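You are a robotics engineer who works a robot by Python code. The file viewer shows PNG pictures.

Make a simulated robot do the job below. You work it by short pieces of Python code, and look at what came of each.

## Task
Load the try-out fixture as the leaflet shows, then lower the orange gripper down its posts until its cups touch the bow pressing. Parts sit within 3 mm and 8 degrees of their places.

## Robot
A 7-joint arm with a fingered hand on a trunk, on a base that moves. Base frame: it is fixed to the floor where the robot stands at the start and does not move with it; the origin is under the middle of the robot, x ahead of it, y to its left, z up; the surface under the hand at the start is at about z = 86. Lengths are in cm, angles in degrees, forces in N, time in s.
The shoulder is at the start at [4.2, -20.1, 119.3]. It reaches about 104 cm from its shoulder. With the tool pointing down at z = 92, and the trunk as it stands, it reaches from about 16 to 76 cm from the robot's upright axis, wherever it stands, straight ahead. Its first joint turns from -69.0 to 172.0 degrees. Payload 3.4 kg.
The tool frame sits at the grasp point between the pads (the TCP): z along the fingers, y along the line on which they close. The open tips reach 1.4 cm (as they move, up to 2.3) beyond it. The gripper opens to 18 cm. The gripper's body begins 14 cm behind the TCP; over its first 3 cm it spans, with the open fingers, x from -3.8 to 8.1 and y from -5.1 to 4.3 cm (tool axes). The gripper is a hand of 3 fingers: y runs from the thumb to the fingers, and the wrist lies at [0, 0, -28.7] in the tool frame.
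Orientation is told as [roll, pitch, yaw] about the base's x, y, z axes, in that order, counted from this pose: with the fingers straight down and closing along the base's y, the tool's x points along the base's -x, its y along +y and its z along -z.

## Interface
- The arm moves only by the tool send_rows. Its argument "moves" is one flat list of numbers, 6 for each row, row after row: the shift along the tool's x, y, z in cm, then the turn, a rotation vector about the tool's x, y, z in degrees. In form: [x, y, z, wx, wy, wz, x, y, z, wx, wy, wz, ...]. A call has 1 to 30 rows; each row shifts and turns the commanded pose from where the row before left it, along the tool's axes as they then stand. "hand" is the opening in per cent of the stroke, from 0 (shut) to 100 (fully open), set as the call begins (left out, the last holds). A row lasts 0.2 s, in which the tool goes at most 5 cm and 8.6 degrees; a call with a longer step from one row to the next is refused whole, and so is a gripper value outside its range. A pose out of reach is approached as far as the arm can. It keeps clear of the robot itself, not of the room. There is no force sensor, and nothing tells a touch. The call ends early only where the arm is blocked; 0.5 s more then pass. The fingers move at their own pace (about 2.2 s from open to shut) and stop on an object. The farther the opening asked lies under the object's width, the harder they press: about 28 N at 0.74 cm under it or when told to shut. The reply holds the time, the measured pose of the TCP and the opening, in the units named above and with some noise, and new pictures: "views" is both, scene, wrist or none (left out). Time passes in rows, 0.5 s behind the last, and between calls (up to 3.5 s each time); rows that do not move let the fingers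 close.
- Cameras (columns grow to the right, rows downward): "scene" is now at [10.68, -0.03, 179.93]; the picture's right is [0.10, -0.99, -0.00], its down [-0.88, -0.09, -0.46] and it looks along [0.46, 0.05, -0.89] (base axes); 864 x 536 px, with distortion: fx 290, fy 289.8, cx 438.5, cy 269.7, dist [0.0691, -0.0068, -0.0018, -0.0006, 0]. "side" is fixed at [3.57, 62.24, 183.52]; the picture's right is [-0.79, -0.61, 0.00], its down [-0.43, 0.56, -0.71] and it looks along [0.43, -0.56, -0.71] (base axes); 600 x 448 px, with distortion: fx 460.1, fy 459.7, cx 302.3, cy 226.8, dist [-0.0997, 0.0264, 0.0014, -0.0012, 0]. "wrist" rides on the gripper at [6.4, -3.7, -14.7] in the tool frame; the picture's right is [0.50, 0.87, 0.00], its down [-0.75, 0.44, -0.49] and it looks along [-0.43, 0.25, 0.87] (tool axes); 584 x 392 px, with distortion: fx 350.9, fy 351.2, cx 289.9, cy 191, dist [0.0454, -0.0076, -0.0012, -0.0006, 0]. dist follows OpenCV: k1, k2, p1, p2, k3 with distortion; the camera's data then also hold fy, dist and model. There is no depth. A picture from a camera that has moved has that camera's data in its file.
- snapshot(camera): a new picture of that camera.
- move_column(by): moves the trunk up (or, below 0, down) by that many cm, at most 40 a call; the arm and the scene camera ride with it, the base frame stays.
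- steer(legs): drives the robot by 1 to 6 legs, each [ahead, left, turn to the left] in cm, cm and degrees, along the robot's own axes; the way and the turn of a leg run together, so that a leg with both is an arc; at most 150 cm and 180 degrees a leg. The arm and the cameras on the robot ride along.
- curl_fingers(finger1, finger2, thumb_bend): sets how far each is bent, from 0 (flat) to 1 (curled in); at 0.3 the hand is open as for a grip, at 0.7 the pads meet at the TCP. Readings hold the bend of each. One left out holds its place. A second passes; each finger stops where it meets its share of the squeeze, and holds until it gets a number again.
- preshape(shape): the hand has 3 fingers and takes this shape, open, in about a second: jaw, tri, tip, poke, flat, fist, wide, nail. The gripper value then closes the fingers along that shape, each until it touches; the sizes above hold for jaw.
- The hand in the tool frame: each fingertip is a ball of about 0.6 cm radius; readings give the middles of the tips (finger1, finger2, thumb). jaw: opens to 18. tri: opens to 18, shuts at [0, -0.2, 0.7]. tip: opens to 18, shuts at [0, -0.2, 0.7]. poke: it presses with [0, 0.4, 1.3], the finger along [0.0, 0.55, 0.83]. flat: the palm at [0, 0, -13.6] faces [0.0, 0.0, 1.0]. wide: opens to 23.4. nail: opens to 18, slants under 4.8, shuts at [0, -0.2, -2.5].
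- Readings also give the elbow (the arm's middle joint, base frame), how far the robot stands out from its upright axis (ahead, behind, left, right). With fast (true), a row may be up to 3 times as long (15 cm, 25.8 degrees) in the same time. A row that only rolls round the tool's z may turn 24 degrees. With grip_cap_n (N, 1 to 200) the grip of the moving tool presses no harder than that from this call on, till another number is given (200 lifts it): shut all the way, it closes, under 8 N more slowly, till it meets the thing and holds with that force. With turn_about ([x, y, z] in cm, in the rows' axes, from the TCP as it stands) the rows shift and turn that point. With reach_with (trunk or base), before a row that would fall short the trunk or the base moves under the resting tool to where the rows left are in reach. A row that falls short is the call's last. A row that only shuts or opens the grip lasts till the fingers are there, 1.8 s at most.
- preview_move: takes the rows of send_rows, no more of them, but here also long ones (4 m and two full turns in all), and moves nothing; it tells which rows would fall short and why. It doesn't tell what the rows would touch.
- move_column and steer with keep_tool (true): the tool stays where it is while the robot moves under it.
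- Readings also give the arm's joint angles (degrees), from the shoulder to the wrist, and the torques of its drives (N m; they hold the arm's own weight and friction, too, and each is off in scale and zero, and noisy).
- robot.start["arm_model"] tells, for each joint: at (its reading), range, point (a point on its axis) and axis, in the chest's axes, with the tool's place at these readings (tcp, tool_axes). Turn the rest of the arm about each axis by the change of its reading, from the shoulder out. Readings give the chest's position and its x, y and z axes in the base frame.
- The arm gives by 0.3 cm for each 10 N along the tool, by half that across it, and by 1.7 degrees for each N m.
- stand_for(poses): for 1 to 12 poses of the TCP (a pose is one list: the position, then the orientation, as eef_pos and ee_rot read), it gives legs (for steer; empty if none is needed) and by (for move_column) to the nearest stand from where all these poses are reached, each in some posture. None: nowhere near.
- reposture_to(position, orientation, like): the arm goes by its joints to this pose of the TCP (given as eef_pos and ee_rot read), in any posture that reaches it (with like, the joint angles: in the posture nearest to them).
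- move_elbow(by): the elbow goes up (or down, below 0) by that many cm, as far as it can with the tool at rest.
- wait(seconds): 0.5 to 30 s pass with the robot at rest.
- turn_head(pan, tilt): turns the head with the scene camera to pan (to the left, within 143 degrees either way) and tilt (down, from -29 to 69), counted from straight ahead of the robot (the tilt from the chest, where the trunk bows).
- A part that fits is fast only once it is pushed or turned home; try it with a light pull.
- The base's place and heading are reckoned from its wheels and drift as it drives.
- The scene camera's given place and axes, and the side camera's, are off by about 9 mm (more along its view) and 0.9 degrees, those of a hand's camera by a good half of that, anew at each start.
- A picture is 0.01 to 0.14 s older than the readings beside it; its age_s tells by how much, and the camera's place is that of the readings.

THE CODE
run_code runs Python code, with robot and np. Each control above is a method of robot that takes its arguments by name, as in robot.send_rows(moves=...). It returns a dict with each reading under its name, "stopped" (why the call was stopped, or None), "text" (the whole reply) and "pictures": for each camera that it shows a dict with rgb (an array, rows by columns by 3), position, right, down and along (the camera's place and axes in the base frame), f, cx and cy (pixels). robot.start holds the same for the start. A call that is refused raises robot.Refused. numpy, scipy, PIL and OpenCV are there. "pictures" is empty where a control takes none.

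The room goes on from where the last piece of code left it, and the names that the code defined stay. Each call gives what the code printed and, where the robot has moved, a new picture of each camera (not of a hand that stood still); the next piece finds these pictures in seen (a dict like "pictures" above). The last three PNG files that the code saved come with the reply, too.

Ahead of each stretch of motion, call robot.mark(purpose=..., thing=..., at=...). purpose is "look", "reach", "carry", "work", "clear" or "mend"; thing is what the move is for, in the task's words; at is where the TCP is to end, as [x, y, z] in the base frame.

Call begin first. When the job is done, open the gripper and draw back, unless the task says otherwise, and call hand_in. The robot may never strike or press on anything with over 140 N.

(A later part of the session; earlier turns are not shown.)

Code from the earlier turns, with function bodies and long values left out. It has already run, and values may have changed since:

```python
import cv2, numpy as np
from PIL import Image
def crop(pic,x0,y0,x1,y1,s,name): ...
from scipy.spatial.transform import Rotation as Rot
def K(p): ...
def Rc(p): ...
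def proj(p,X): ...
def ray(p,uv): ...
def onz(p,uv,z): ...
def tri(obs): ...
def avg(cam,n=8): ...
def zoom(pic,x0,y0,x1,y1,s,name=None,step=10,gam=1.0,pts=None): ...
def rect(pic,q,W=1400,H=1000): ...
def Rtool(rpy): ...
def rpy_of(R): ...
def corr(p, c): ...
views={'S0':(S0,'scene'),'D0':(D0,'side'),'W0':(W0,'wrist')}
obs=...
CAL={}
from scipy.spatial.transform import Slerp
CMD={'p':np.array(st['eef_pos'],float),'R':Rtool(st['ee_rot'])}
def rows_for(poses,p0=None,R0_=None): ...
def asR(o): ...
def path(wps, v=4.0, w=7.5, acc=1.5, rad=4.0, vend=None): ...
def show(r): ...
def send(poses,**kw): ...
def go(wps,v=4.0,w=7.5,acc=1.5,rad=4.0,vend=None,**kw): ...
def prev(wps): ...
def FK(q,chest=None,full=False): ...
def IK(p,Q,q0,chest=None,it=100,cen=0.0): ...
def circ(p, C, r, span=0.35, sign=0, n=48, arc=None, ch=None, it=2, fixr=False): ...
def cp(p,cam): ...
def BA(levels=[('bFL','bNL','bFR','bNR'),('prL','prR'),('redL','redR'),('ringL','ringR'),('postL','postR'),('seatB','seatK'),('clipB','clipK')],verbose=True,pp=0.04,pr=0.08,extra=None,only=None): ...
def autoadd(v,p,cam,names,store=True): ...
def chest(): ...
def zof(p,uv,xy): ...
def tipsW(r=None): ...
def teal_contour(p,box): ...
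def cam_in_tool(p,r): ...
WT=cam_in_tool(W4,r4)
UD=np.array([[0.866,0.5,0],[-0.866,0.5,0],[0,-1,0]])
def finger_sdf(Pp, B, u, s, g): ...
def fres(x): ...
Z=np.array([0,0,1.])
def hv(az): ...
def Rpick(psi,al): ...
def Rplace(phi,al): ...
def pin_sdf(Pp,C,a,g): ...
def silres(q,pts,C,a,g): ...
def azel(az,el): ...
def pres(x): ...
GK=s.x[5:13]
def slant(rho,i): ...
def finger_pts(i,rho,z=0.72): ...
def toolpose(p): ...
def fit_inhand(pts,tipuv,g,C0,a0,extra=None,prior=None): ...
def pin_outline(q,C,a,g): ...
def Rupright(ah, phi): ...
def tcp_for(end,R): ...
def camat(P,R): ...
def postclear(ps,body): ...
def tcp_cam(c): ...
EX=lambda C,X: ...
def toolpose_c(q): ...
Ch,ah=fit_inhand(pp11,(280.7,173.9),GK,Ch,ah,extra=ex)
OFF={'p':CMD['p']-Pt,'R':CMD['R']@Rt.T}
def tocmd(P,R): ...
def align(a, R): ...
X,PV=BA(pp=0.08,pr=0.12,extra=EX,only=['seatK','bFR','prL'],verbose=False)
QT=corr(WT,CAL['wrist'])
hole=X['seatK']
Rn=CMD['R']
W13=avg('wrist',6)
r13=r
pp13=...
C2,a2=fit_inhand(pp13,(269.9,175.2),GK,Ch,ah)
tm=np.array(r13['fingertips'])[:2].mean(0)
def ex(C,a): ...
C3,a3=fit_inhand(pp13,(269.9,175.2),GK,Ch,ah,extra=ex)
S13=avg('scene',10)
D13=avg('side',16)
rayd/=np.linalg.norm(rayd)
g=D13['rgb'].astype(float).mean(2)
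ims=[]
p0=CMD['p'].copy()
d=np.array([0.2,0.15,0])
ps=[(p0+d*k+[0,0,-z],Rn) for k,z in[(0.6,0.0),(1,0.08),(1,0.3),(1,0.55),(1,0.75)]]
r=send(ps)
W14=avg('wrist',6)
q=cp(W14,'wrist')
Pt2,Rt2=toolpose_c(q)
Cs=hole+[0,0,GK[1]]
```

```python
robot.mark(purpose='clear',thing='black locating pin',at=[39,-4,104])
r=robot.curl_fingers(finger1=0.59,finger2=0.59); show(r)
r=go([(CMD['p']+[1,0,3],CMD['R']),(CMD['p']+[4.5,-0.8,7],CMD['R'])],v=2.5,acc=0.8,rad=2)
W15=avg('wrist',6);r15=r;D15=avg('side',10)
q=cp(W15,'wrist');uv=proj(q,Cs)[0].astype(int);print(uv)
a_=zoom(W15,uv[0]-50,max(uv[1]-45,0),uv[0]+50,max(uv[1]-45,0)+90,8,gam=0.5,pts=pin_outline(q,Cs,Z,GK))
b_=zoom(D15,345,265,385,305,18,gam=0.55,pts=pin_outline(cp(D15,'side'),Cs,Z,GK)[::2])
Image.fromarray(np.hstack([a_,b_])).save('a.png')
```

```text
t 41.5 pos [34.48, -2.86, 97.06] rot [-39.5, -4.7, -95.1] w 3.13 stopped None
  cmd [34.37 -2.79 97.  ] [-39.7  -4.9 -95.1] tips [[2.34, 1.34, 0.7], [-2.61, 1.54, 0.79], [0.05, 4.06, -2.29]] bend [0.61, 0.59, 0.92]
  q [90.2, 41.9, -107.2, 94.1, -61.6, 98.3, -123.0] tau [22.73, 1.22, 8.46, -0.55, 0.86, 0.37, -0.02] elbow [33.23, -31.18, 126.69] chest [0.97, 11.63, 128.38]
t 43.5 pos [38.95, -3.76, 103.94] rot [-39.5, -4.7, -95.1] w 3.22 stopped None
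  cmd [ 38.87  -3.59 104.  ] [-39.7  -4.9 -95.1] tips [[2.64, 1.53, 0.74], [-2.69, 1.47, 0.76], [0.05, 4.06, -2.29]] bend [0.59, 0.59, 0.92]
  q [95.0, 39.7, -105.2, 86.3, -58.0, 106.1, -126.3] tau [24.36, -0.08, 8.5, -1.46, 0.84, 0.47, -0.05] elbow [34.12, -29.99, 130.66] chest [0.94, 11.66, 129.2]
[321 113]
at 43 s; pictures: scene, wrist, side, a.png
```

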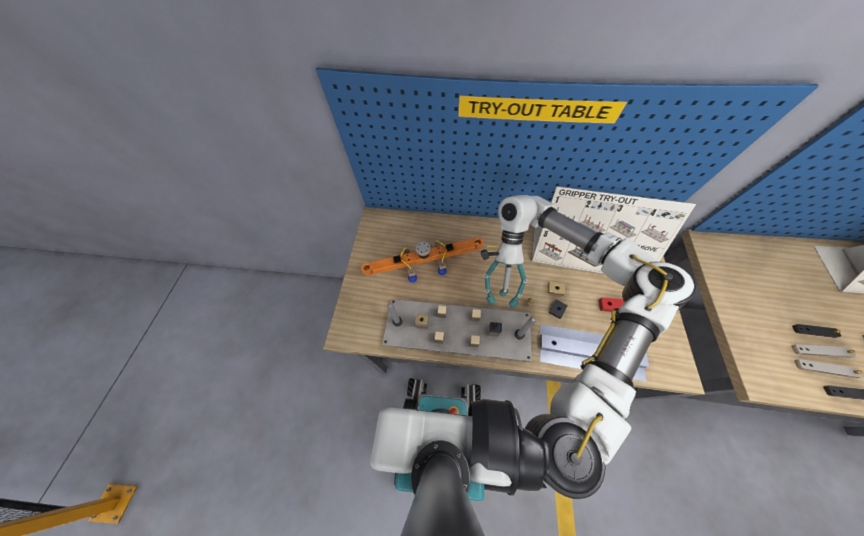

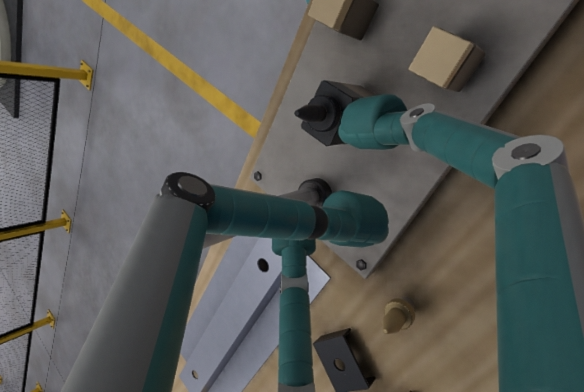

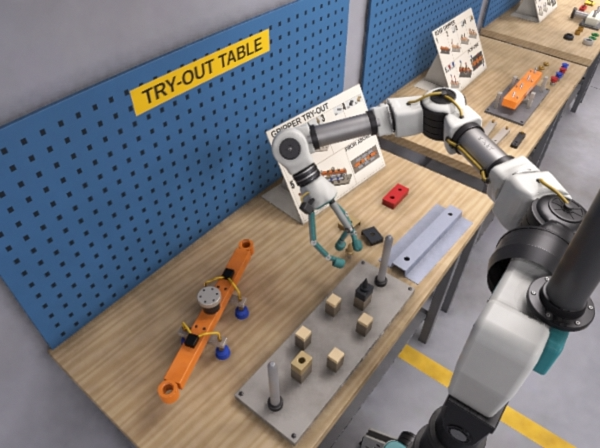

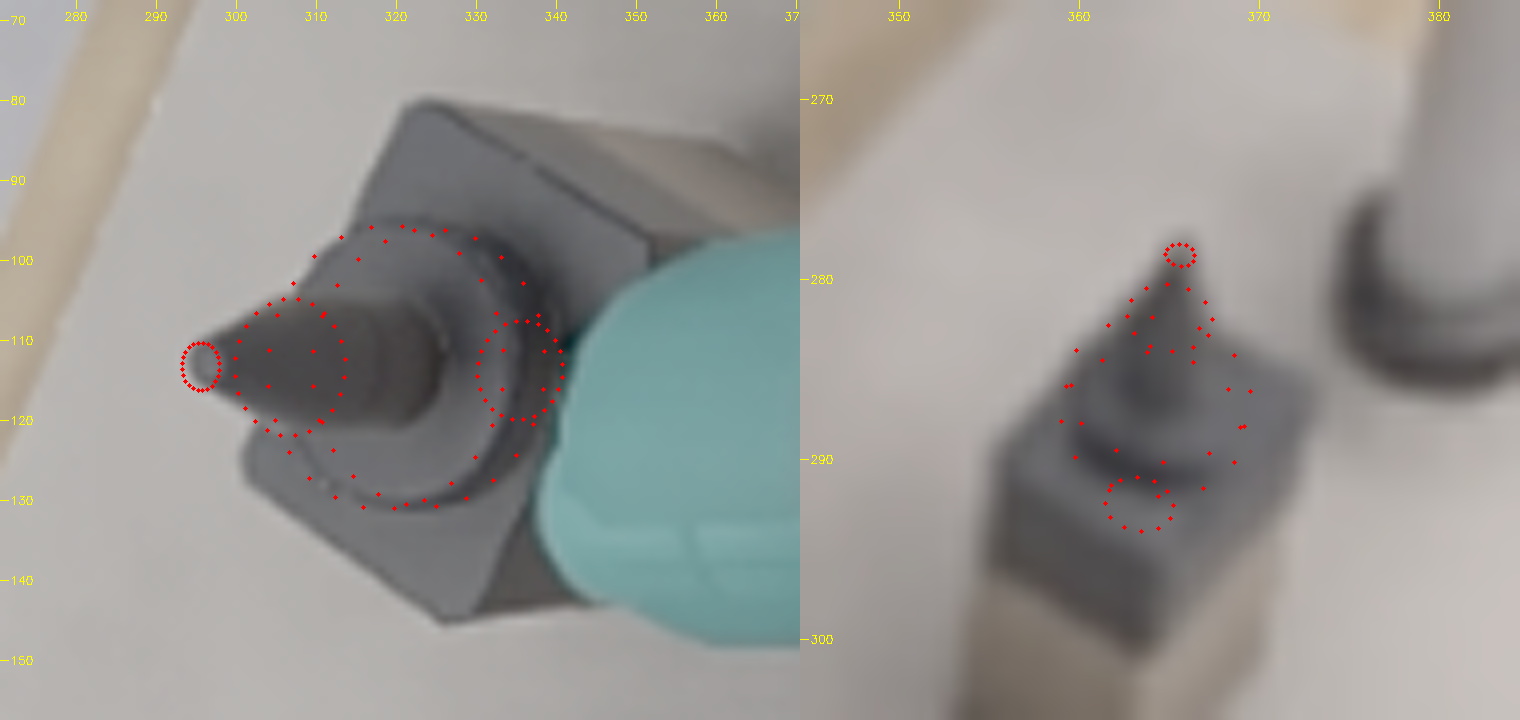

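```python
robot.mark(purpose='reach',thing='brass locating pin',at=[46.55,-16.6,90.6])
def handbody(rho):
    kn=np.interp(rho,[0.6,2.6,9.6],[5.8,6.3,9.3])
    B=[]
    for u in UD: B+=[u*(rho+0.9)+[0,0,1],u*(rho+2.3)+[0,0,-2],u*kn+[0,0,-6.6],u*(kn+3.3)/2+[0,0,-10.3],u*4+[0,0,-14]]
    return np.array(B+[[7.5,-4.3,-13.5]])
half=Slerp([0,1],Rot.from_matrix([CMD['R'],asR(150)]))
ps=path([((45.5,-11,103),half(0.62).as_matrix()),((46.57,-16.5,99),asR(150)),((46.57,-16.5,96.2),asR(150))],v=2.8,w=8,acc=1.0,vend=0.6,rad=2.5)
print(len(ps),postclear(ps,handbody(3)))
assert postclear(ps,handbody(3))>3.5
r=send(ps,hand=25)
W16=avg('wrist',6);r16=r;D16=avg('side',8)
q=cp(W16,'wrist')
zoom(W16,220,70,380,200,8,'a.png',gam=0.8,pts=proj(q,[X['pinBtip']]))
```

```text
20 6.797616848923097
t 47.8 pos [46.57, -16.48, 96.23] rot [0.1, -0.2, 150.1] w 4.48 stopped None
  cmd [ 46.57 -16.5   96.2 ] [  0.   0. 150.] tips [[2.58, 1.55, 0.72], [-2.54, 1.45, 0.68], [-0.04, -2.87, 0.69]] bend [0.6, 0.6, 0.6]
  q [106.2, 63.1, -115.1, 105.4, -86.5, 77.4, -19.6] tau [17.76, -2.85, 8.35, -1.64, 0.51, -0.06, -0.04] elbow [22.48, -40.91, 132.68] chest [0.81, 11.46, 128.88]
at 48 s; pictures: scene, wrist, side, a.png
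```

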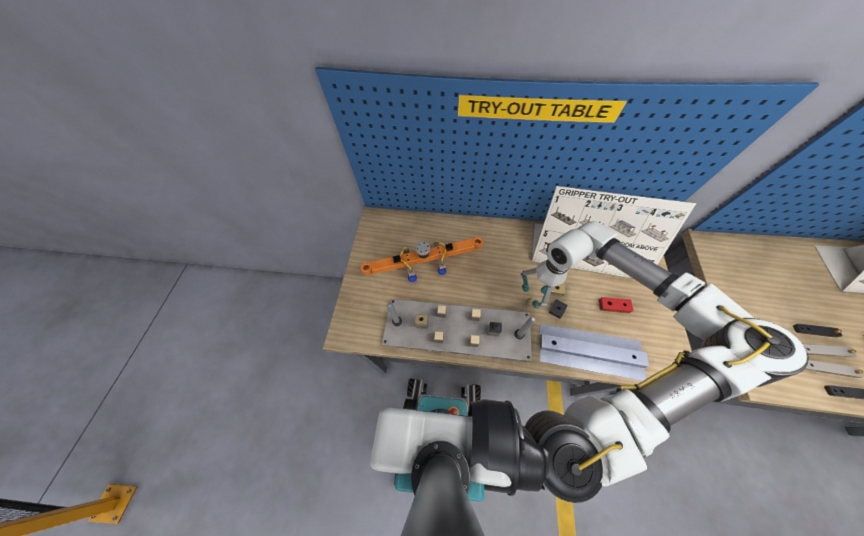

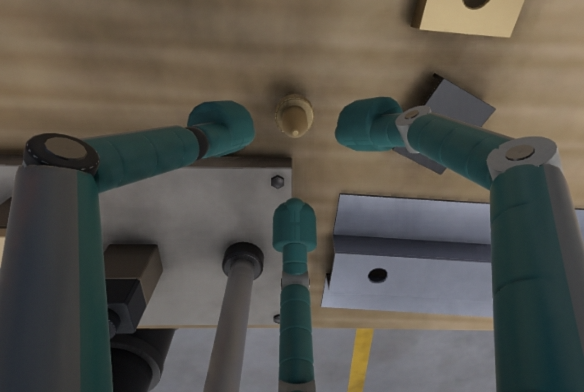

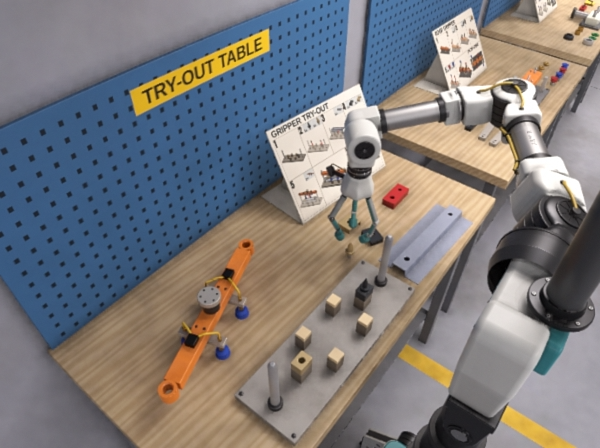

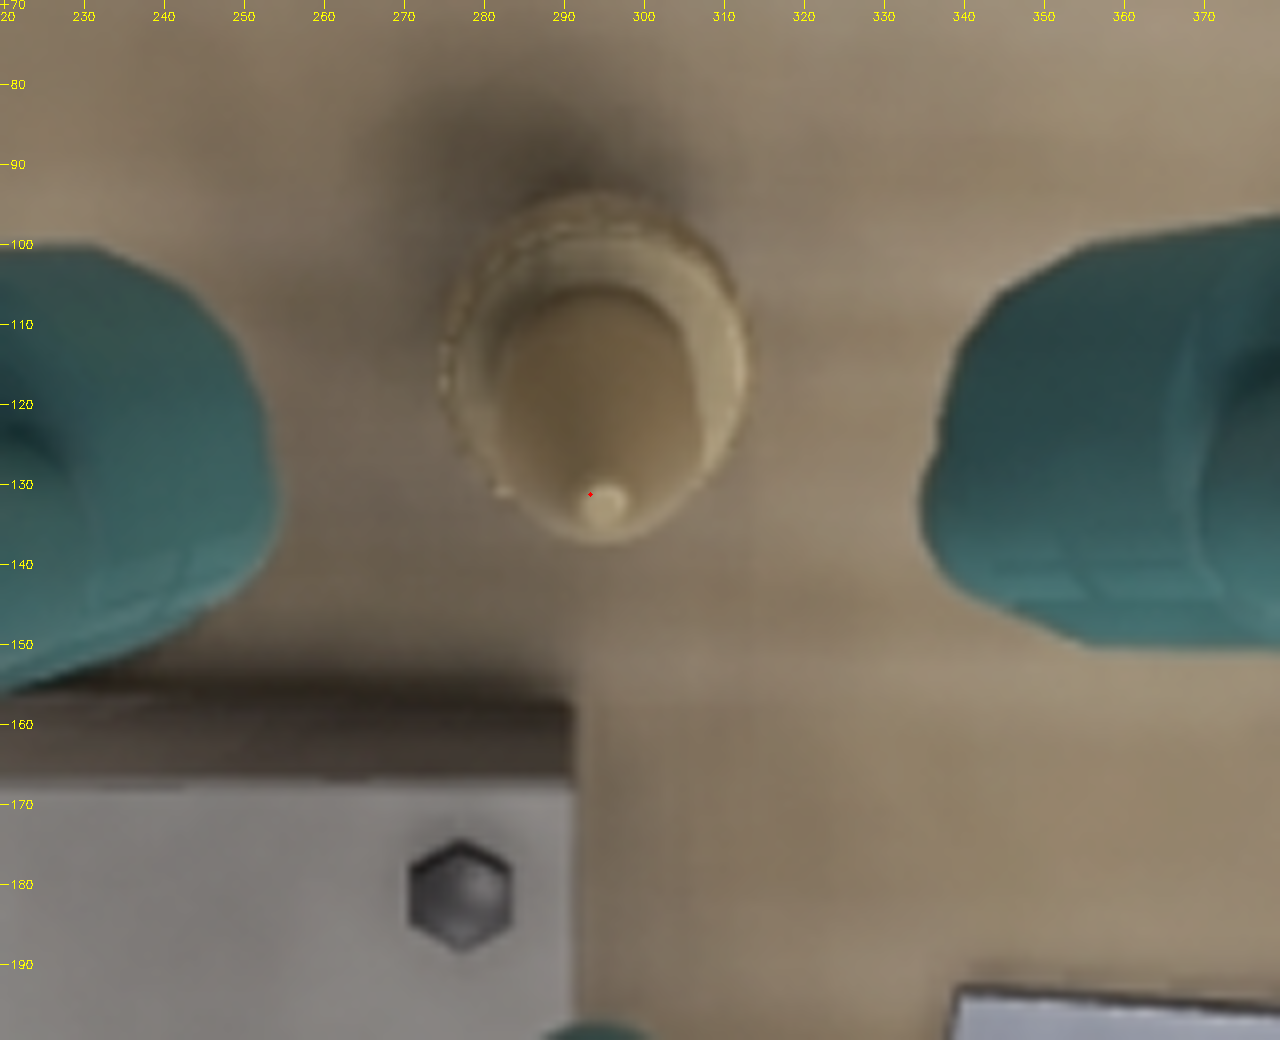

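```python
autoadd('W16',W16,'wrist',['bFR','prL']);obs['pinBtip']['W16']=(295,132.3)
autoadd('W15',W15,'wrist',['bFR','bNR','prL','clipK','prR'])
del obs['pinBtip']['D0']; obs['pinBcol']['W16']=(294,116.3)
X,PV=BA(pp=0.07,pr=0.12,extra=EX,only=['seatK','seatB','pinBtip','pinBcol','prL','prR','bFR'])
QT=corr(WT,CAL['wrist'])
Pt,Rt=toolpose_c(PV['W16']);print(Pt.round(2),rpy_of(Rt).round(2),'cmd',CMD['p'])
```

```text
W16 bFR [-0.06 -0.11  0.  ] 0.54 0.017 [277.2 181.5]
W16 prL [-0.08 -0.08  0.  ] 0.84 0.012 [377.4 275.2]
W15 bFR [0.04 0.08 0.  ] 0.54 0.015 [360.8 264.4]
W15 bNR [0.03 0.07 0.  ] 0.56 0.022 [257.3 175.7]
W15 prL [0.02 0.08 0.  ] 0.83 0.02 [262.6 264.8]
W15 clipK [0.02 0.18 0.  ] 0.59 0.025 [339.6 363.8]
W15 prR [-0.03  0.13  0.  ] 0.7 0.025 [194.5 374.2]
cost 38.9 n 190
scene [-0.03  0.89  0.18 -0.31 -0.08  0.2 ] [0.23 0.28 0.25 0.17 0.15 0.13]
side [ 0.25 -0.34  0.26  0.63  0.14 -0.43] [0.26 0.3  0.32 0.14 0.12 0.13]
wrist [-0.34  0.31 -0.23 -0.18  0.29  0.06] [0.06 0.06 0.07 0.09 0.1  0.1 ]
   S0 [ 0.07  0.04 -0.09  0.03 -0.04  0.09]
   W0 [-0.07  0.06  0.02 -0.07  0.13  0.07]
   W1 [ 0.03 -0.   -0.03  0.02  0.15 -0.01]
   W2 [-0.   -0.02  0.04  0.01 -0.05  0.05]
   S2 [-0.02 -0.   -0.   -0.01  0.03  0.02]
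   W3 [-0.06  0.01 -0.06 -0.04 -0.09  0.04]
   W4 [ 0.03 -0.01  0.02  0.04  0.04 -0.04]
   W11 [ 0.07  0.03  0.01  0.    0.05 -0.01]
   W7 [-0.01  0.03 -0.01 -0.03 -0.02 -0.02]
   S11 [ 0.01  0.01  0.01 -0.01 -0.01 -0.05]
   W12 [-0.01 -0.01  0.01  0.02 -0.01  0.  ]
   W16 [-0.04 -0.02  0.    0.03 -0.05 -0.02]
   W15 [-0.03  0.01  0.   -0.07 -0.02 -0.01]
bFR [ 41.42 -15.38  88.17] [0.05 0.05 0.1 ] S0:0.2,-0.0 D0:0.2,-0.1 W0:0.3,0.1 W1:0.2,-0.0 S2:0.1,-0.1 W3:-0.2,-0.1 W11:0.0,0.2 W12:-0.1,-0.0 W16:-0.2,-0.1 W15:-0.2,-0.1
seatB [34.24 21.53 94.34] [0.12 0.11 0.12] S0:-0.1,0.0 D0:-0.1,0.0 S2:-0.0,-0.0 S11:0.3,0.1
seatK [34.07 -3.46 94.33] [0.07 0.06 0.11] S0:-0.1,0.0 D0:-0.1,0.1 W0:-0.1,-0.1 W1:0.3,-0.1 S2:0.1,0.0 W11:0.0,0.0 S11:0.1,-0.3
prL [ 32.36 -23.94  88.43] [0.06 0.05 0.1 ] S0:0.0,0.1 D0:-0.1,-0.1 S2:-0.1,0.1 W3:0.1,0.0 W11:-0.0,0.2 S11:-0.1,0.1 W12:0.1,-0.0 W16:0.1,-0.1 W15:0.1,-0.1
prR [ 30.53 -48.9   88.42] [0.07 0.05 0.1 ] S0:-0.0,-0.1 D0:0.1,-0.1 S2:-0.2,0.0 W3:0.1,-0.1 W4:-0.0,-0.0 W7:-0.0,0.1 W15:0.2,0.2
pinBtip [ 46.55 -16.61  91.67] [0.05 0.05 0.1 ] W3:0.2,0.1 W0:0.1,-0.4 W11:0.3,0.0 W16:0.1,0.0
pinBcol [ 46.59 -16.59  88.83] [0.05 0.05 0.12] W3:-0.4,0.1 W0:0.0,-0.3 W16:-0.1,0.1
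[ 46.54 -16.55  96.2 ] [ 2.0000e-02 -1.0000e-02  1.5008e+02] cmd [ 46.57 -16.5   96.2 ]
at 48 s; pictures: none, as the robot has not moved
```

```python
r=go([((46.60,-16.55,90.42),150)],v=1.8,acc=0.8,vend=0.35)
Wc=robot.snapshot(camera='wrist')['pictures']['wrist']
q=cp(Wc,'wrist');Pt,Rt=toolpose_c(q)
C,rr,e,uv,_=circ(q,X['pinBcol'],1.25,span=0.25,arc=(80,280));print('collar',C.round(2),rr,e,'tool axis',(Pt+Rt@[0,0,1.5]).round(2))
assert np.linalg.norm(C[:2]-X['pinBcol'][:2])<0.25
r=send([(CMD['p'],CMD['R'])]*2,hand=0,grip_cap_n=7)
W17=avg('wrist',6);r17=r
a_=zoom(Wc,240,110,350,220,7,gam=0.8);b_=zoom(W17,240,110,350,220,7,gam=0.8)
Image.fromarray(np.hstack([a_,b_])).save('a.png')
```

```text
t 49.7 pos [46.69, -16.54, 90.47] rot [0.1, -0.2, 150.1] w 4.48 stopped None
  cmd [ 46.6  -16.55  90.42] [  0.   0. 150.] tips [[2.58, 1.55, 0.72], [-2.54, 1.45, 0.68], [-0.04, -2.87, 0.69]] bend [0.6, 0.6, 0.6]
  q [99.8, 61.6, -116.8, 103.4, -90.3, 70.9, -19.3] tau [18.04, -1.46, 8.28, -1.12, 0.51, -0.05, -0.06] elbow [23.28, -40.73, 131.24] chest [0.79, 11.45, 129.34]
collar [ 46.36 -16.52  88.83] 1.1657113486998174 0.044287642196516486 tool axis [ 46.66 -16.59  89.  ]
t 51.6 pos [46.69, -16.54, 90.44] rot [0.1, -0.2, 150.1] w 1.21 stopped None
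  cmd [ 46.6  -16.55  90.42] [  0.   0. 150.] tips [[1.01, 0.72, 0.71], [-1.02, 0.6, 0.7], [-0.02, -1.19, 0.69]] bend [0.67, 0.68, 0.67]
  q [99.8, 61.6, -116.8, 103.4, -90.4, 70.9, -19.3] tau [18.54, -1.02, 8.64, -0.83, 0.57, 0.0, -0.05] elbow [23.28, -40.73, 131.24] chest [0.79, 11.45, 129.34]
at 52 s; pictures: scene, wrist, side, a.png
```

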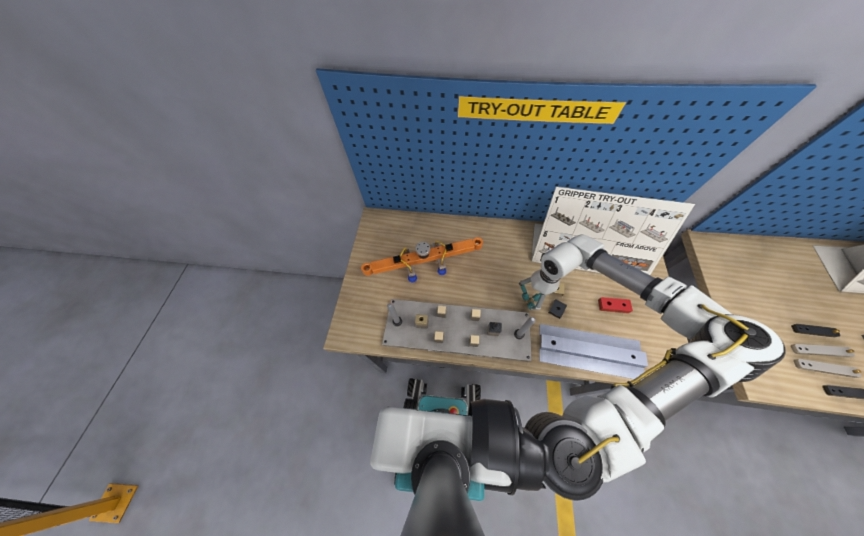

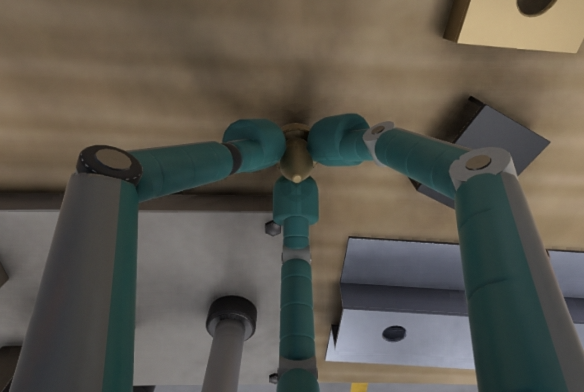

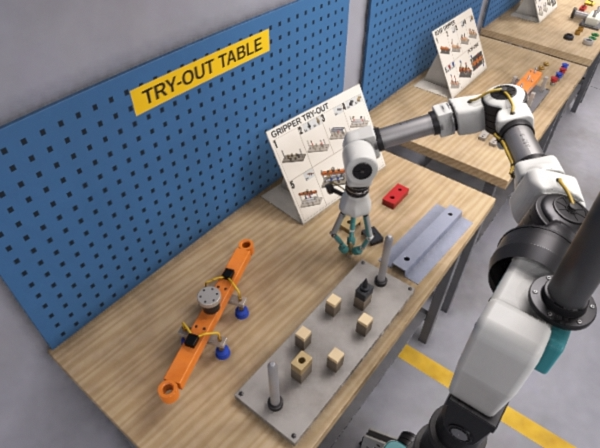

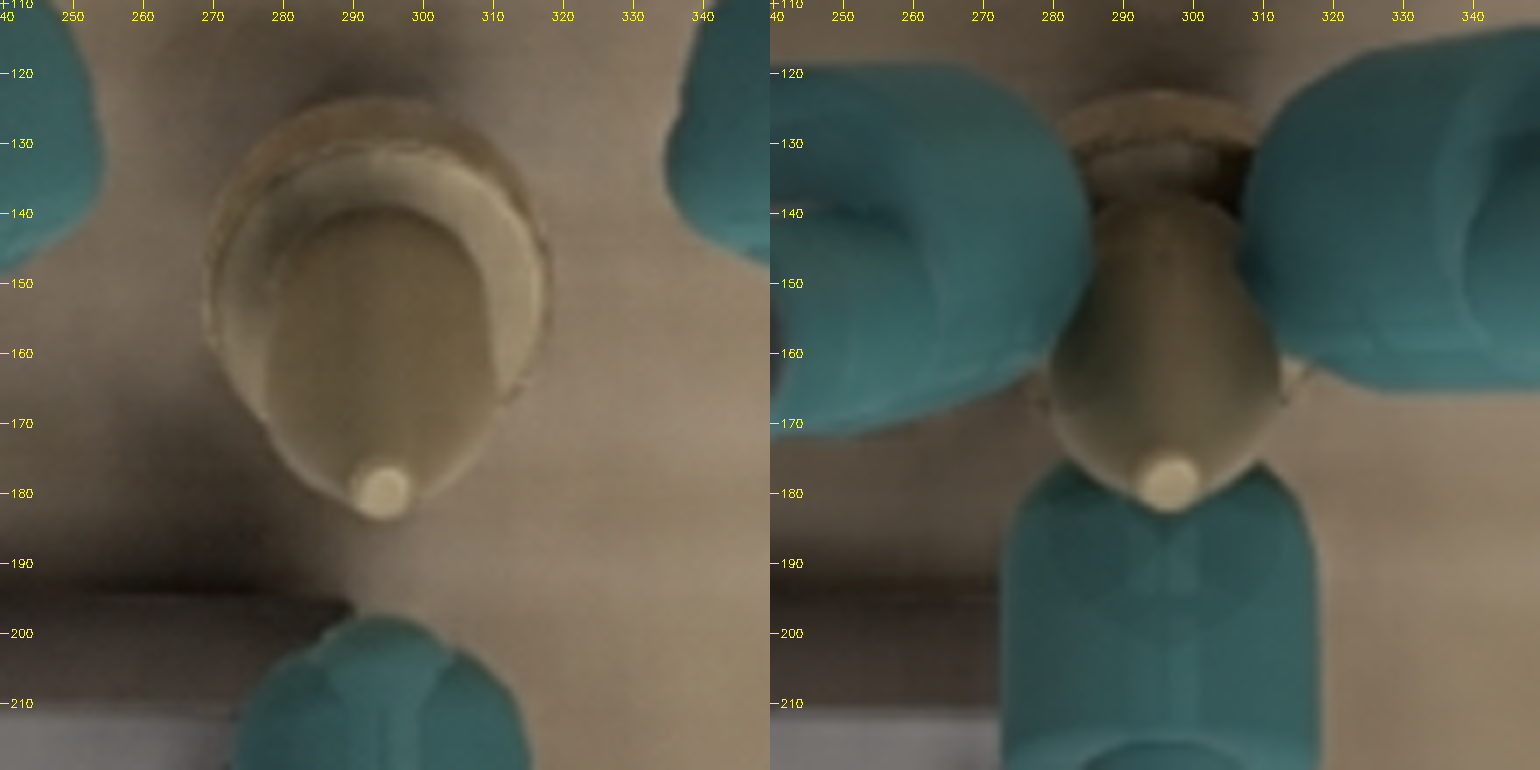

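```python
robot.mark(purpose='carry',thing='brass locating pin',at=[34.25,21.5,96.7])
ps=path([((46.3,-15.5,98),150),((42,4,102.8),150),((34.2,20.3,102.6),150)],v=4.2,acc=1.0,vend=0.9,rad=6)
print(len(ps),postclear(ps,handbody(1.3)))
r=send(ps)
W18=avg('wrist',6);r18=r;D18=avg('side',8)
q=cp(W18,'wrist')
zoom(W18,220,60,380,200,8,'a.png',gam=0.8,pts=proj(q,[X['seatB']]))
```

```text
16 5.496887120469212
t 55.3 pos [34.12, 20.25, 102.55] rot [-0.2, -0.3, 149.9] w 1.19 stopped None
  cmd [ 34.2  20.3 102.6] [  0.   0. 150.] tips [[1.01, 0.72, 0.71], [-0.91, 0.55, 0.68], [-0.02, -1.19, 0.69]] bend [0.67, 0.68, 0.67]
  q [109.1, 13.4, -104.9, 110.2, -76.4, 74.4, 32.6] tau [21.82, 2.83, 8.17, -2.58, 0.59, -0.05, -0.08] elbow [39.26, -13.52, 140.26] chest [0.89, 11.81, 129.21]
at 55 s; pictures: scene, wrist, side, a.png
```

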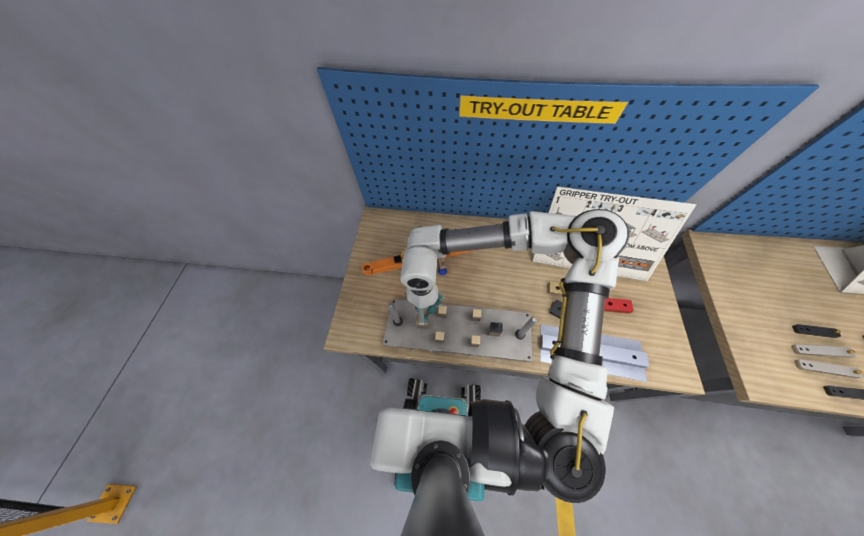

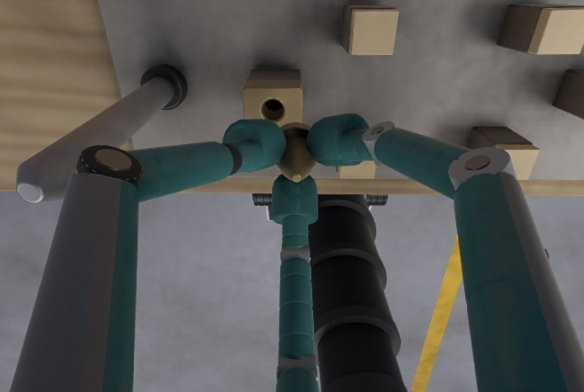

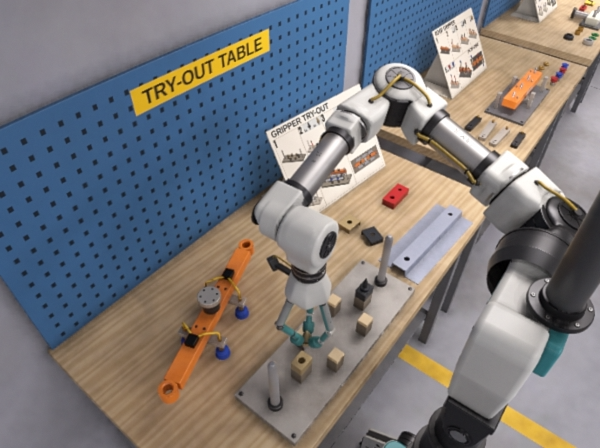

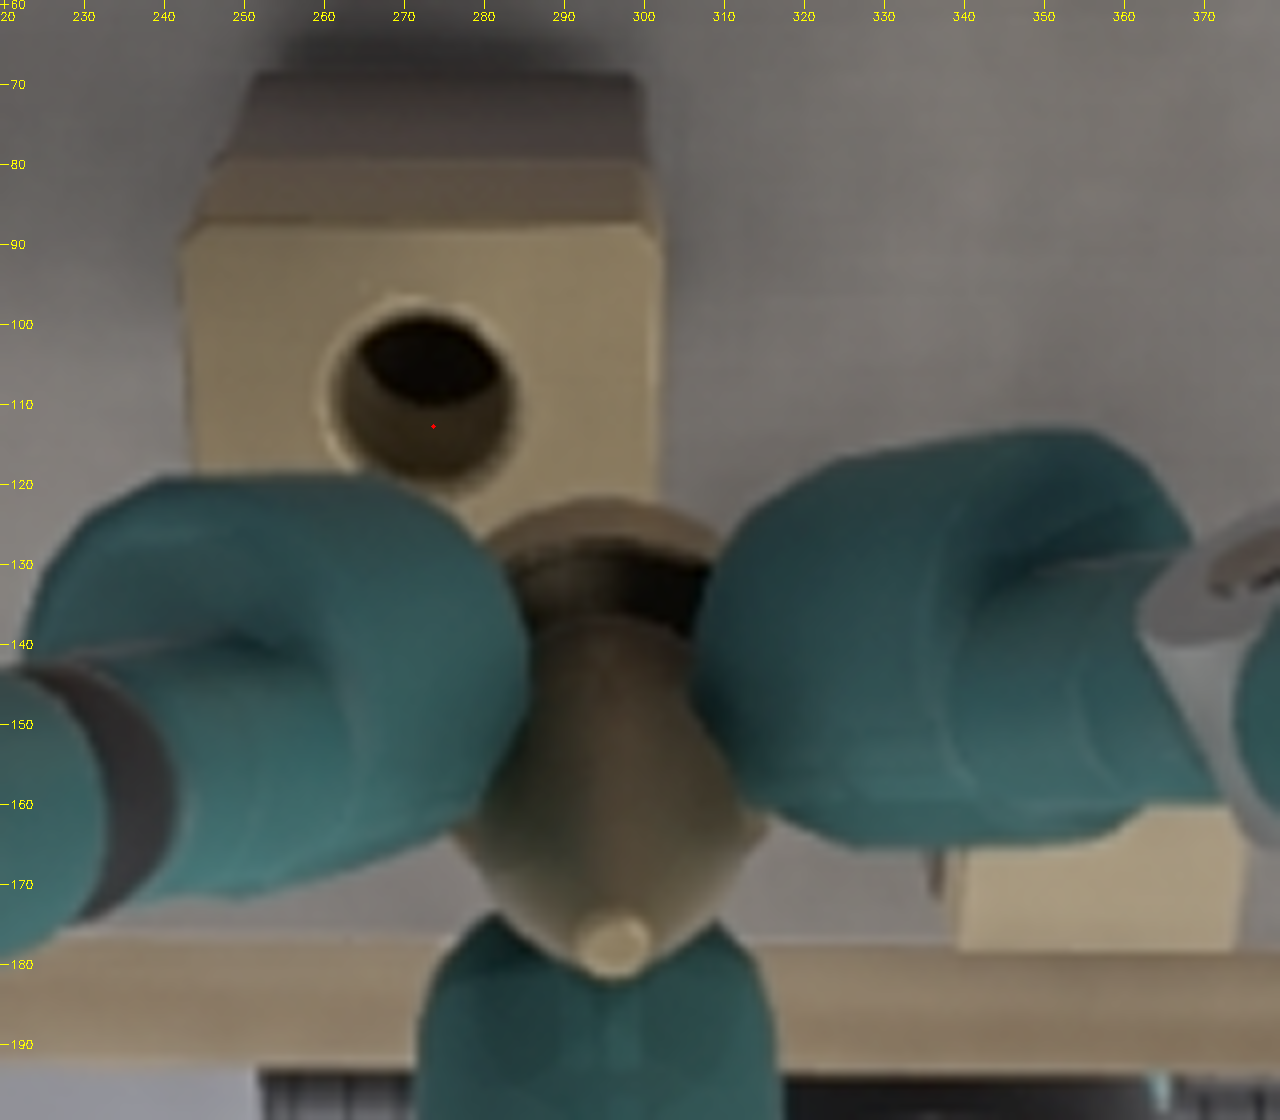

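```python
views['W18']=(W18,'wrist');q=cp(W18,'wrist')
C,rr,e,uv,E=circ(q,onz(q,(272.7,109.9),94.3)[0],0.75,span=0.2,arc=(-150,95),sign=1);print(C,rr,e,uv)
obs['seatB']['W18']=tuple(uv)
a_=zoom(W18,5,170,60,215,14,step=5);b_=zoom(W18,250,87,305,132,14,step=5,pts=np.r_[E,[uv]])
Image.fromarray(np.hstack([a_,b_])).save('a.png')
C2,rr,e,uv,E=circ(q,onz(q,(30,193),X['postL'][2])[0],0.45,span=0.2,sign=-1);print('post',C2,rr,e,uv)
obs['postL']['W18']=tuple(uv)
X,PV=BA(pp=0.07,pr=0.12,extra=EX,only=['seatK','seatB','postL','postR'])
QT=corr(WT,CAL['wrist'])
def onzt(uv,z): return onz(QT,uv,z)[0]
print('pre-grasp tip',onzt((294.3,180.1),90.45-X['pinBtip'][2]).round(2),'col',onzt((293.5,152.3),90.45-X['pinBcol'][2]).round(2))
tipT=onzt((296.3,177.8),90.45-X['pinBtip'][2]);colT=onzt((295.7,150.5),90.45-X['pinBcol'][2]);print(tipT.round(2),colT.round(2))
```

```text
[34.36194304 21.61131371 94.3       ] 0.8083342722164109 0.015024374173619903 [272.43870901 110.84112853]
post [ 34.33196976  30.78073743 105.33171192] 0.45284353971048447 0.007970315093349778 [ 29.93961943 192.56490054]
cost 40.9 n 194
scene [ 0.03  0.76  0.08 -0.32 -0.11  0.28] [0.22 0.26 0.2  0.16 0.14 0.11]
side [ 0.13 -0.53  0.1   0.57  0.17 -0.38] [0.22 0.29 0.25 0.13 0.1  0.12]
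wrist [-0.32  0.32 -0.24 -0.2   0.26  0.11] [0.05 0.06 0.07 0.09 0.1  0.09]
   S0 [ 0.08  0.04 -0.07  0.03 -0.05  0.09]
   W0 [-0.08  0.07  0.   -0.08  0.11  0.1 ]
   W1 [ 0.04  0.01 -0.04  0.02  0.12 -0.  ]
   W2 [-0.01 -0.02  0.03  0.02 -0.05  0.05]
   S2 [-0.02 -0.   -0.01 -0.01  0.02  0.02]
   W3 [-0.06  0.   -0.07 -0.04 -0.1   0.03]
   W4 [ 0.03 -0.01  0.01  0.04  0.04 -0.05]
   W11 [ 0.08  0.03  0.    0.01  0.06 -0.01]
   W7 [-0.01  0.04 -0.02 -0.05 -0.02 -0.03]
   S11 [ 0.01  0.01  0.01 -0.01 -0.01 -0.04]
   W12 [-0.   -0.01  0.01  0.03 -0.    0.01]
   W16 [-0.05 -0.03 -0.01  0.05 -0.06 -0.03]
   W15 [-0.03  0.01 -0.   -0.06 -0.01 -0.  ]
   W18 [ 0.03  0.01  0.06 -0.02  0.03  0.  ]
seatB [34.33 21.56 94.36] [0.08 0.07 0.11] S0:-0.1,0.0 D0:-0.1,-0.0 S2:0.0,-0.1 S11:0.3,0.1 W18:-0.1,0.1
seatK [34.12 -3.44 94.37] [0.05 0.05 0.1 ] S0:-0.1,0.0 D0:-0.1,0.1 W0:-0.1,-0.1 W1:0.3,-0.1 S2:0.1,0.1 W11:0.1,0.0 S11:0.1,-0.3
postL [ 34.39  30.6  105.45] [0.08 0.09 0.1 ] S0:-0.4,-0.2 D0:0.3,0.1 S2:-0.0,-0.4 W18:0.1,-0.0
postR [ 34.06 -12.44 105.44] [0.05 0.05 0.1 ] S0:0.1,0.3 D0:-0.0,-0.3 W0:-0.0,0.1 S2:-0.3,0.2 W1:-0.1,0.1
pre-grasp tip [-0.12  0.   -1.25] col [-0.02 -0.05  1.58]
[ 0.03  0.02 -1.25] [ 0.13 -0.01  1.58]
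at 55 s; pictures: a.png
```

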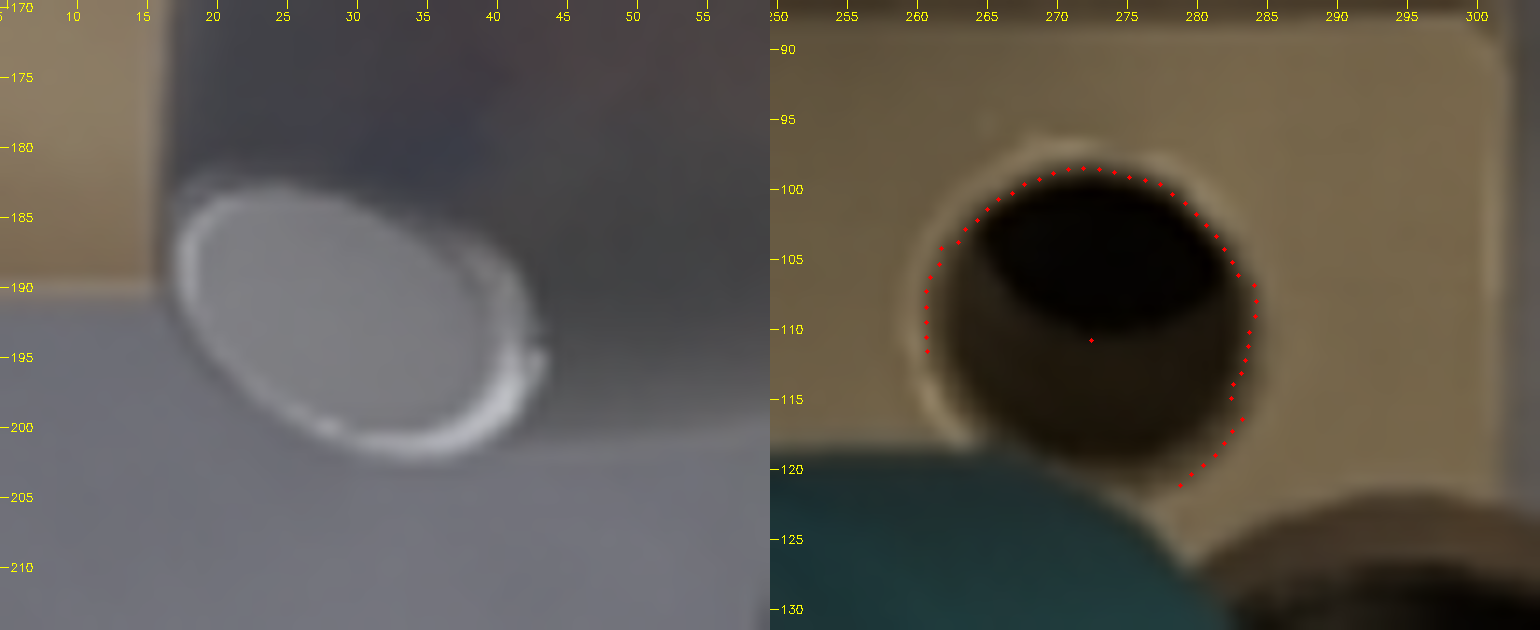

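```python
def setoff(q):
    Pt,Rt=toolpose_c(q);OFF['p']=CMD['p']-Pt;OFF['R']=CMD['R']@Rt.T;print('meas',Pt.round(2),rpy_of(Rt).round(2),'off',OFF['p'].round(2));return Pt,Rt
Pt,Rt=setoff(PV['W18'])
holeB=X['seatB']+[0.02,0.01,0];endT=np.array([0.06,0.01,4.14]);Rv=asR(150)
r=go([tocmd(holeB+[0,0,1.6]-Rv@endT,Rv),tocmd(holeB+[0,0,0.35]-Rv@endT,Rv)],v=1.5,acc=0.7,vend=0.3,rad=0.8)
W19=avg('wrist',6);r19=r;D19=avg('side',12)
q=cp(W19,'wrist');Pt2,Rt2=toolpose_c(q);print('end',(Pt2+Rt2@endT).round(2),'hole',holeB.round(2))
GB=GK.copy();GB[2]=0.76;GB[6]=0.64
CB=np.array([0.06,0.01,1.97]);aB=np.array([0,0,-1.])
# block edges as a check of the hand's pose
q18=PV['W18']
blk=onz(q18,[(245,87.8),(300,87.3),(242.3,91),(302.3,90)],holeB[2]);print(blk.round(2),proj(q,blk).round(1))
zoom(W19,230,70,370,200,7,'a.png',gam=0.7,pts=np.r_[proj(q,blk),pin_outline(QT,CB,aB,GB)[:96]])
a_=zoom(D19,280,330,325,380,16,gam=0.8,pts=np.r_[pin_outline(cp(D19,'side'),Pt2+Rt2@CB,Rt2@aB,GB)[::2],proj(cp(D19,'side'),holeB)]);b_=zoom(D19,280,330,325,380,16,gam=0.8)
Image.fromarray(np.hstack([a_,b_])).save('b.png')
```

```text
meas [ 34.22  20.13 102.6 ] [-1.000e-01 -2.800e-01  1.501e+02] off [-0.02  0.17 -0.  ]
t 57.0 pos [34.43, 21.78, 98.92] rot [0.0, 0.2, 150.0] w 1.19 stopped None
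  cmd [34.28 21.77 98.85] [1.000e-01 3.000e-01 1.499e+02] tips [[1.07, 0.59, 0.67], [-0.91, 0.55, 0.68], [-0.02, -1.19, 0.69]] bend [0.67, 0.68, 0.67]
  q [106.2, 9.8, -107.2, 108.1, -80.0, 72.1, 34.5] tau [21.24, 2.13, 8.1, -2.2, 0.52, -0.04, 0.0] elbow [39.74, -11.29, 138.49] chest [0.89, 11.84, 129.21]
end [34.33 21.49 94.77] hole [34.35 21.57 94.36]
[[35.85 23.3  94.36]
 [35.9  19.72 94.36]
 [35.65 23.49 94.36]
 [35.73 19.56 94.36]] [[262.3 105.5]
 [326.  104.6]
 [259.1 109.1]
 [328.5 107.7]]
at 57 s; pictures: scene, wrist, side, a.png, b.png
```

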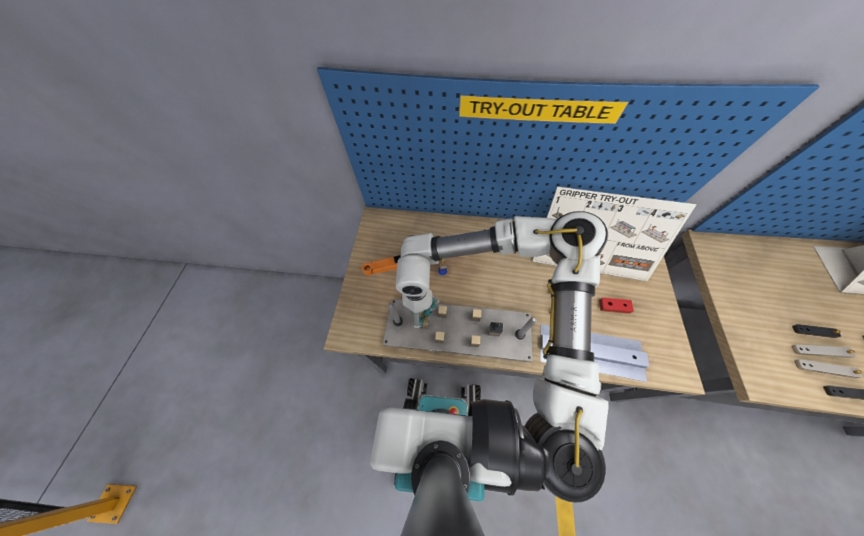

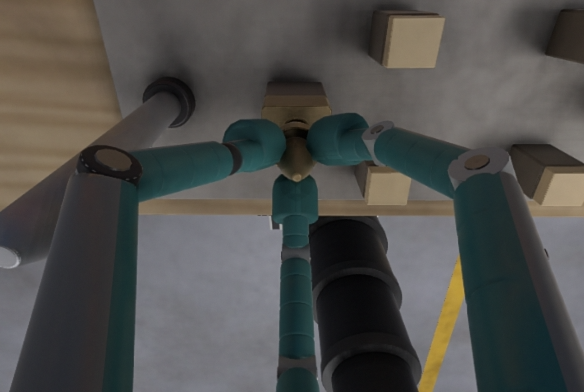

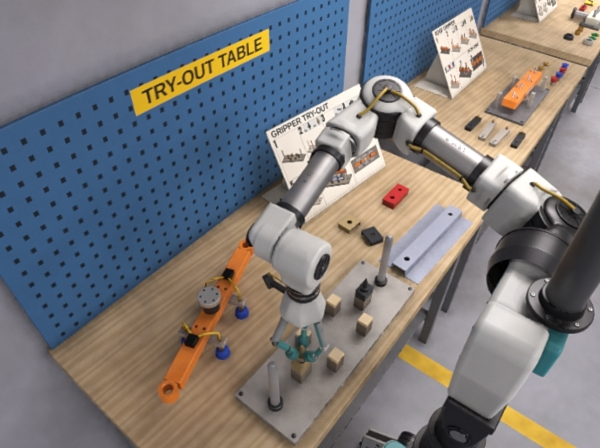

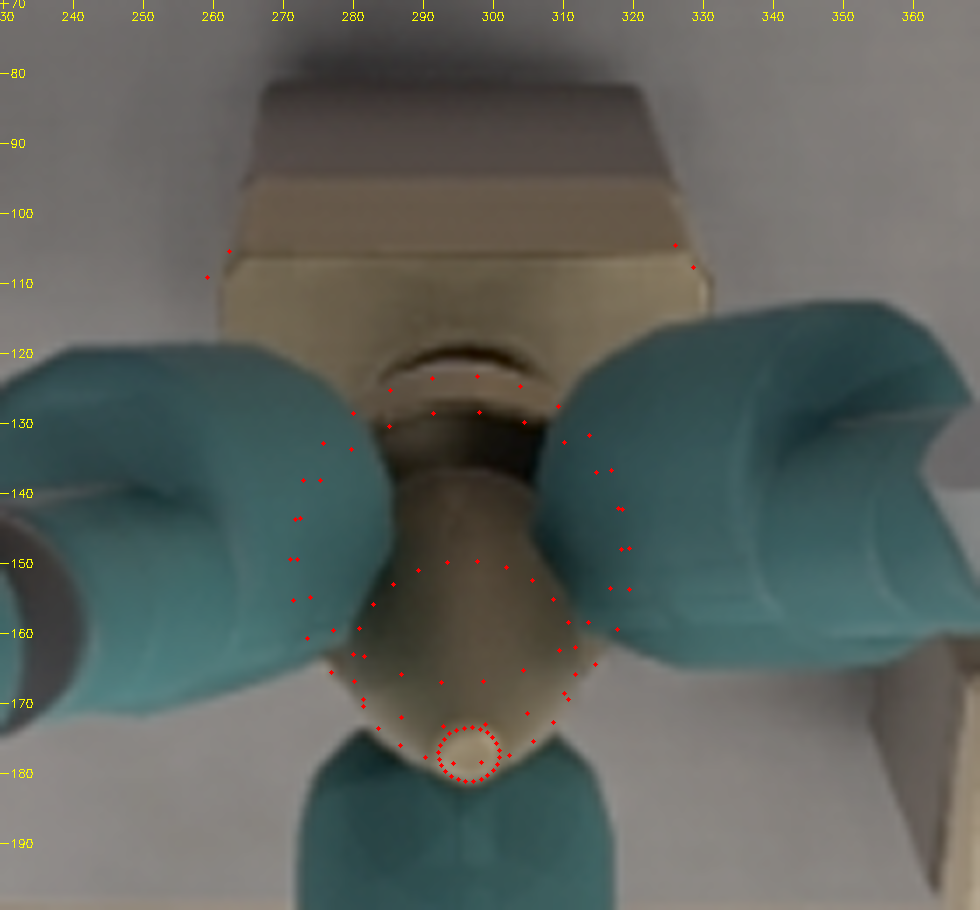

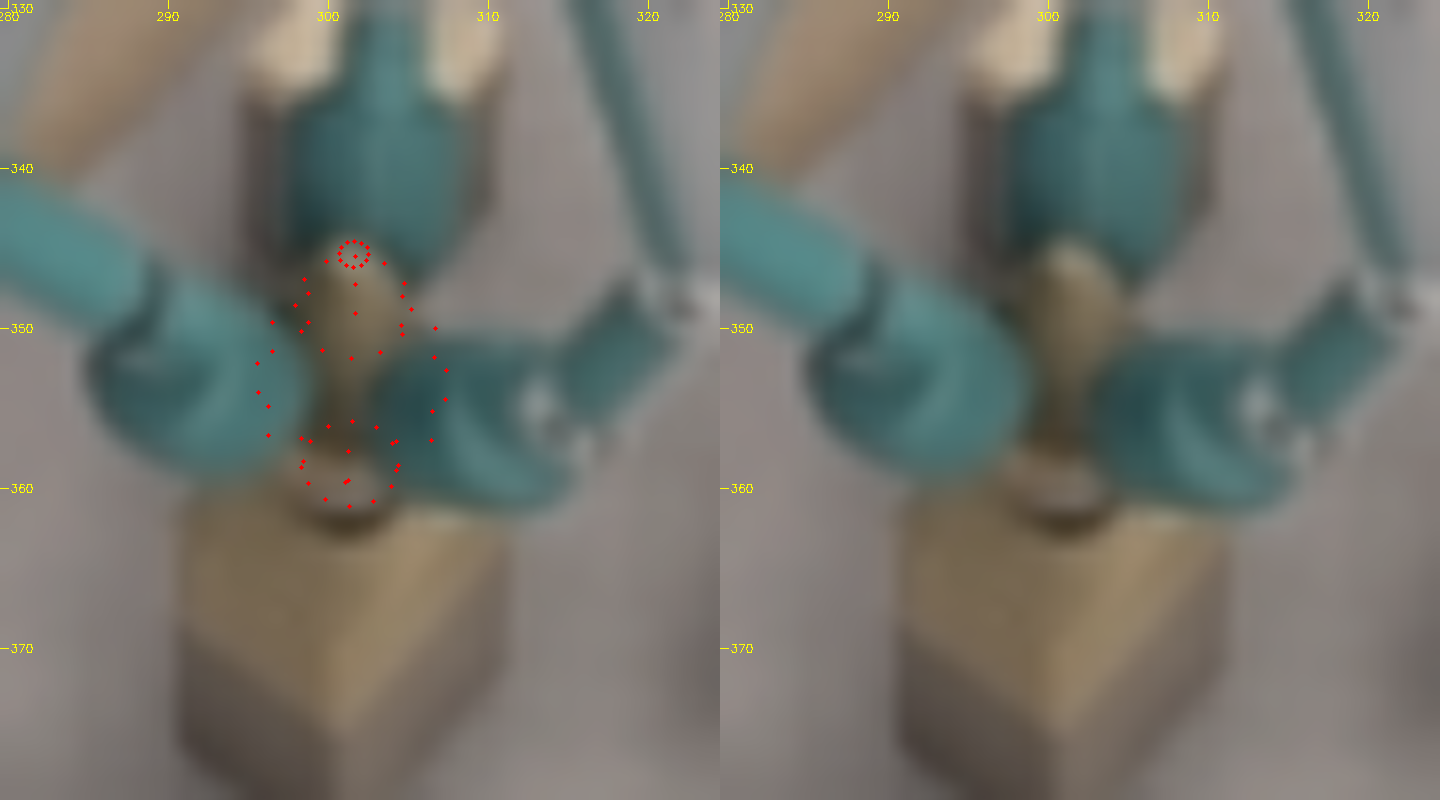

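```python
p0=CMD['p'].copy();Rn=CMD['R'];d=np.array([-0.08,-0.04,0])
ps=[(p0+d*k+[0,0,-z],Rn) for k,z in[(1,0.08),(1,0.25),(1,0.5),(1,0.85),(1,1.25),(1,1.65),(1,1.98),(1,2.2)]]
r=send(ps)
W20=avg('wrist',6);r20=r
a_=zoom(W19,240,85,350,200,7,gam=0.7);b_=zoom(W20,240,85,350,200,7,gam=0.7)
Image.fromarray(np.hstack([a_,b_])).save('a.png')
```

```text
t 58.9 pos [34.17, 21.68, 96.82] rot [0.0, 0.2, 150.1] w 1.19 stopped None
  cmd [34.2  21.73 96.65] [1.000e-01 3.000e-01 1.499e+02] tips [[1.07, 0.59, 0.67], [-0.91, 0.55, 0.68], [-0.02, -1.19, 0.69]] bend [0.67, 0.68, 0.67]
  q [104.4, 9.3, -108.7, 108.0, -82.3, 70.8, 35.2] tau [21.27, 1.79, 8.01, -2.12, 0.56, -0.06, -0.02] elbow [40.23, -11.42, 137.05] chest [0.9, 11.84, 129.21]
at 59 s; pictures: scene, wrist, side, a.png
```

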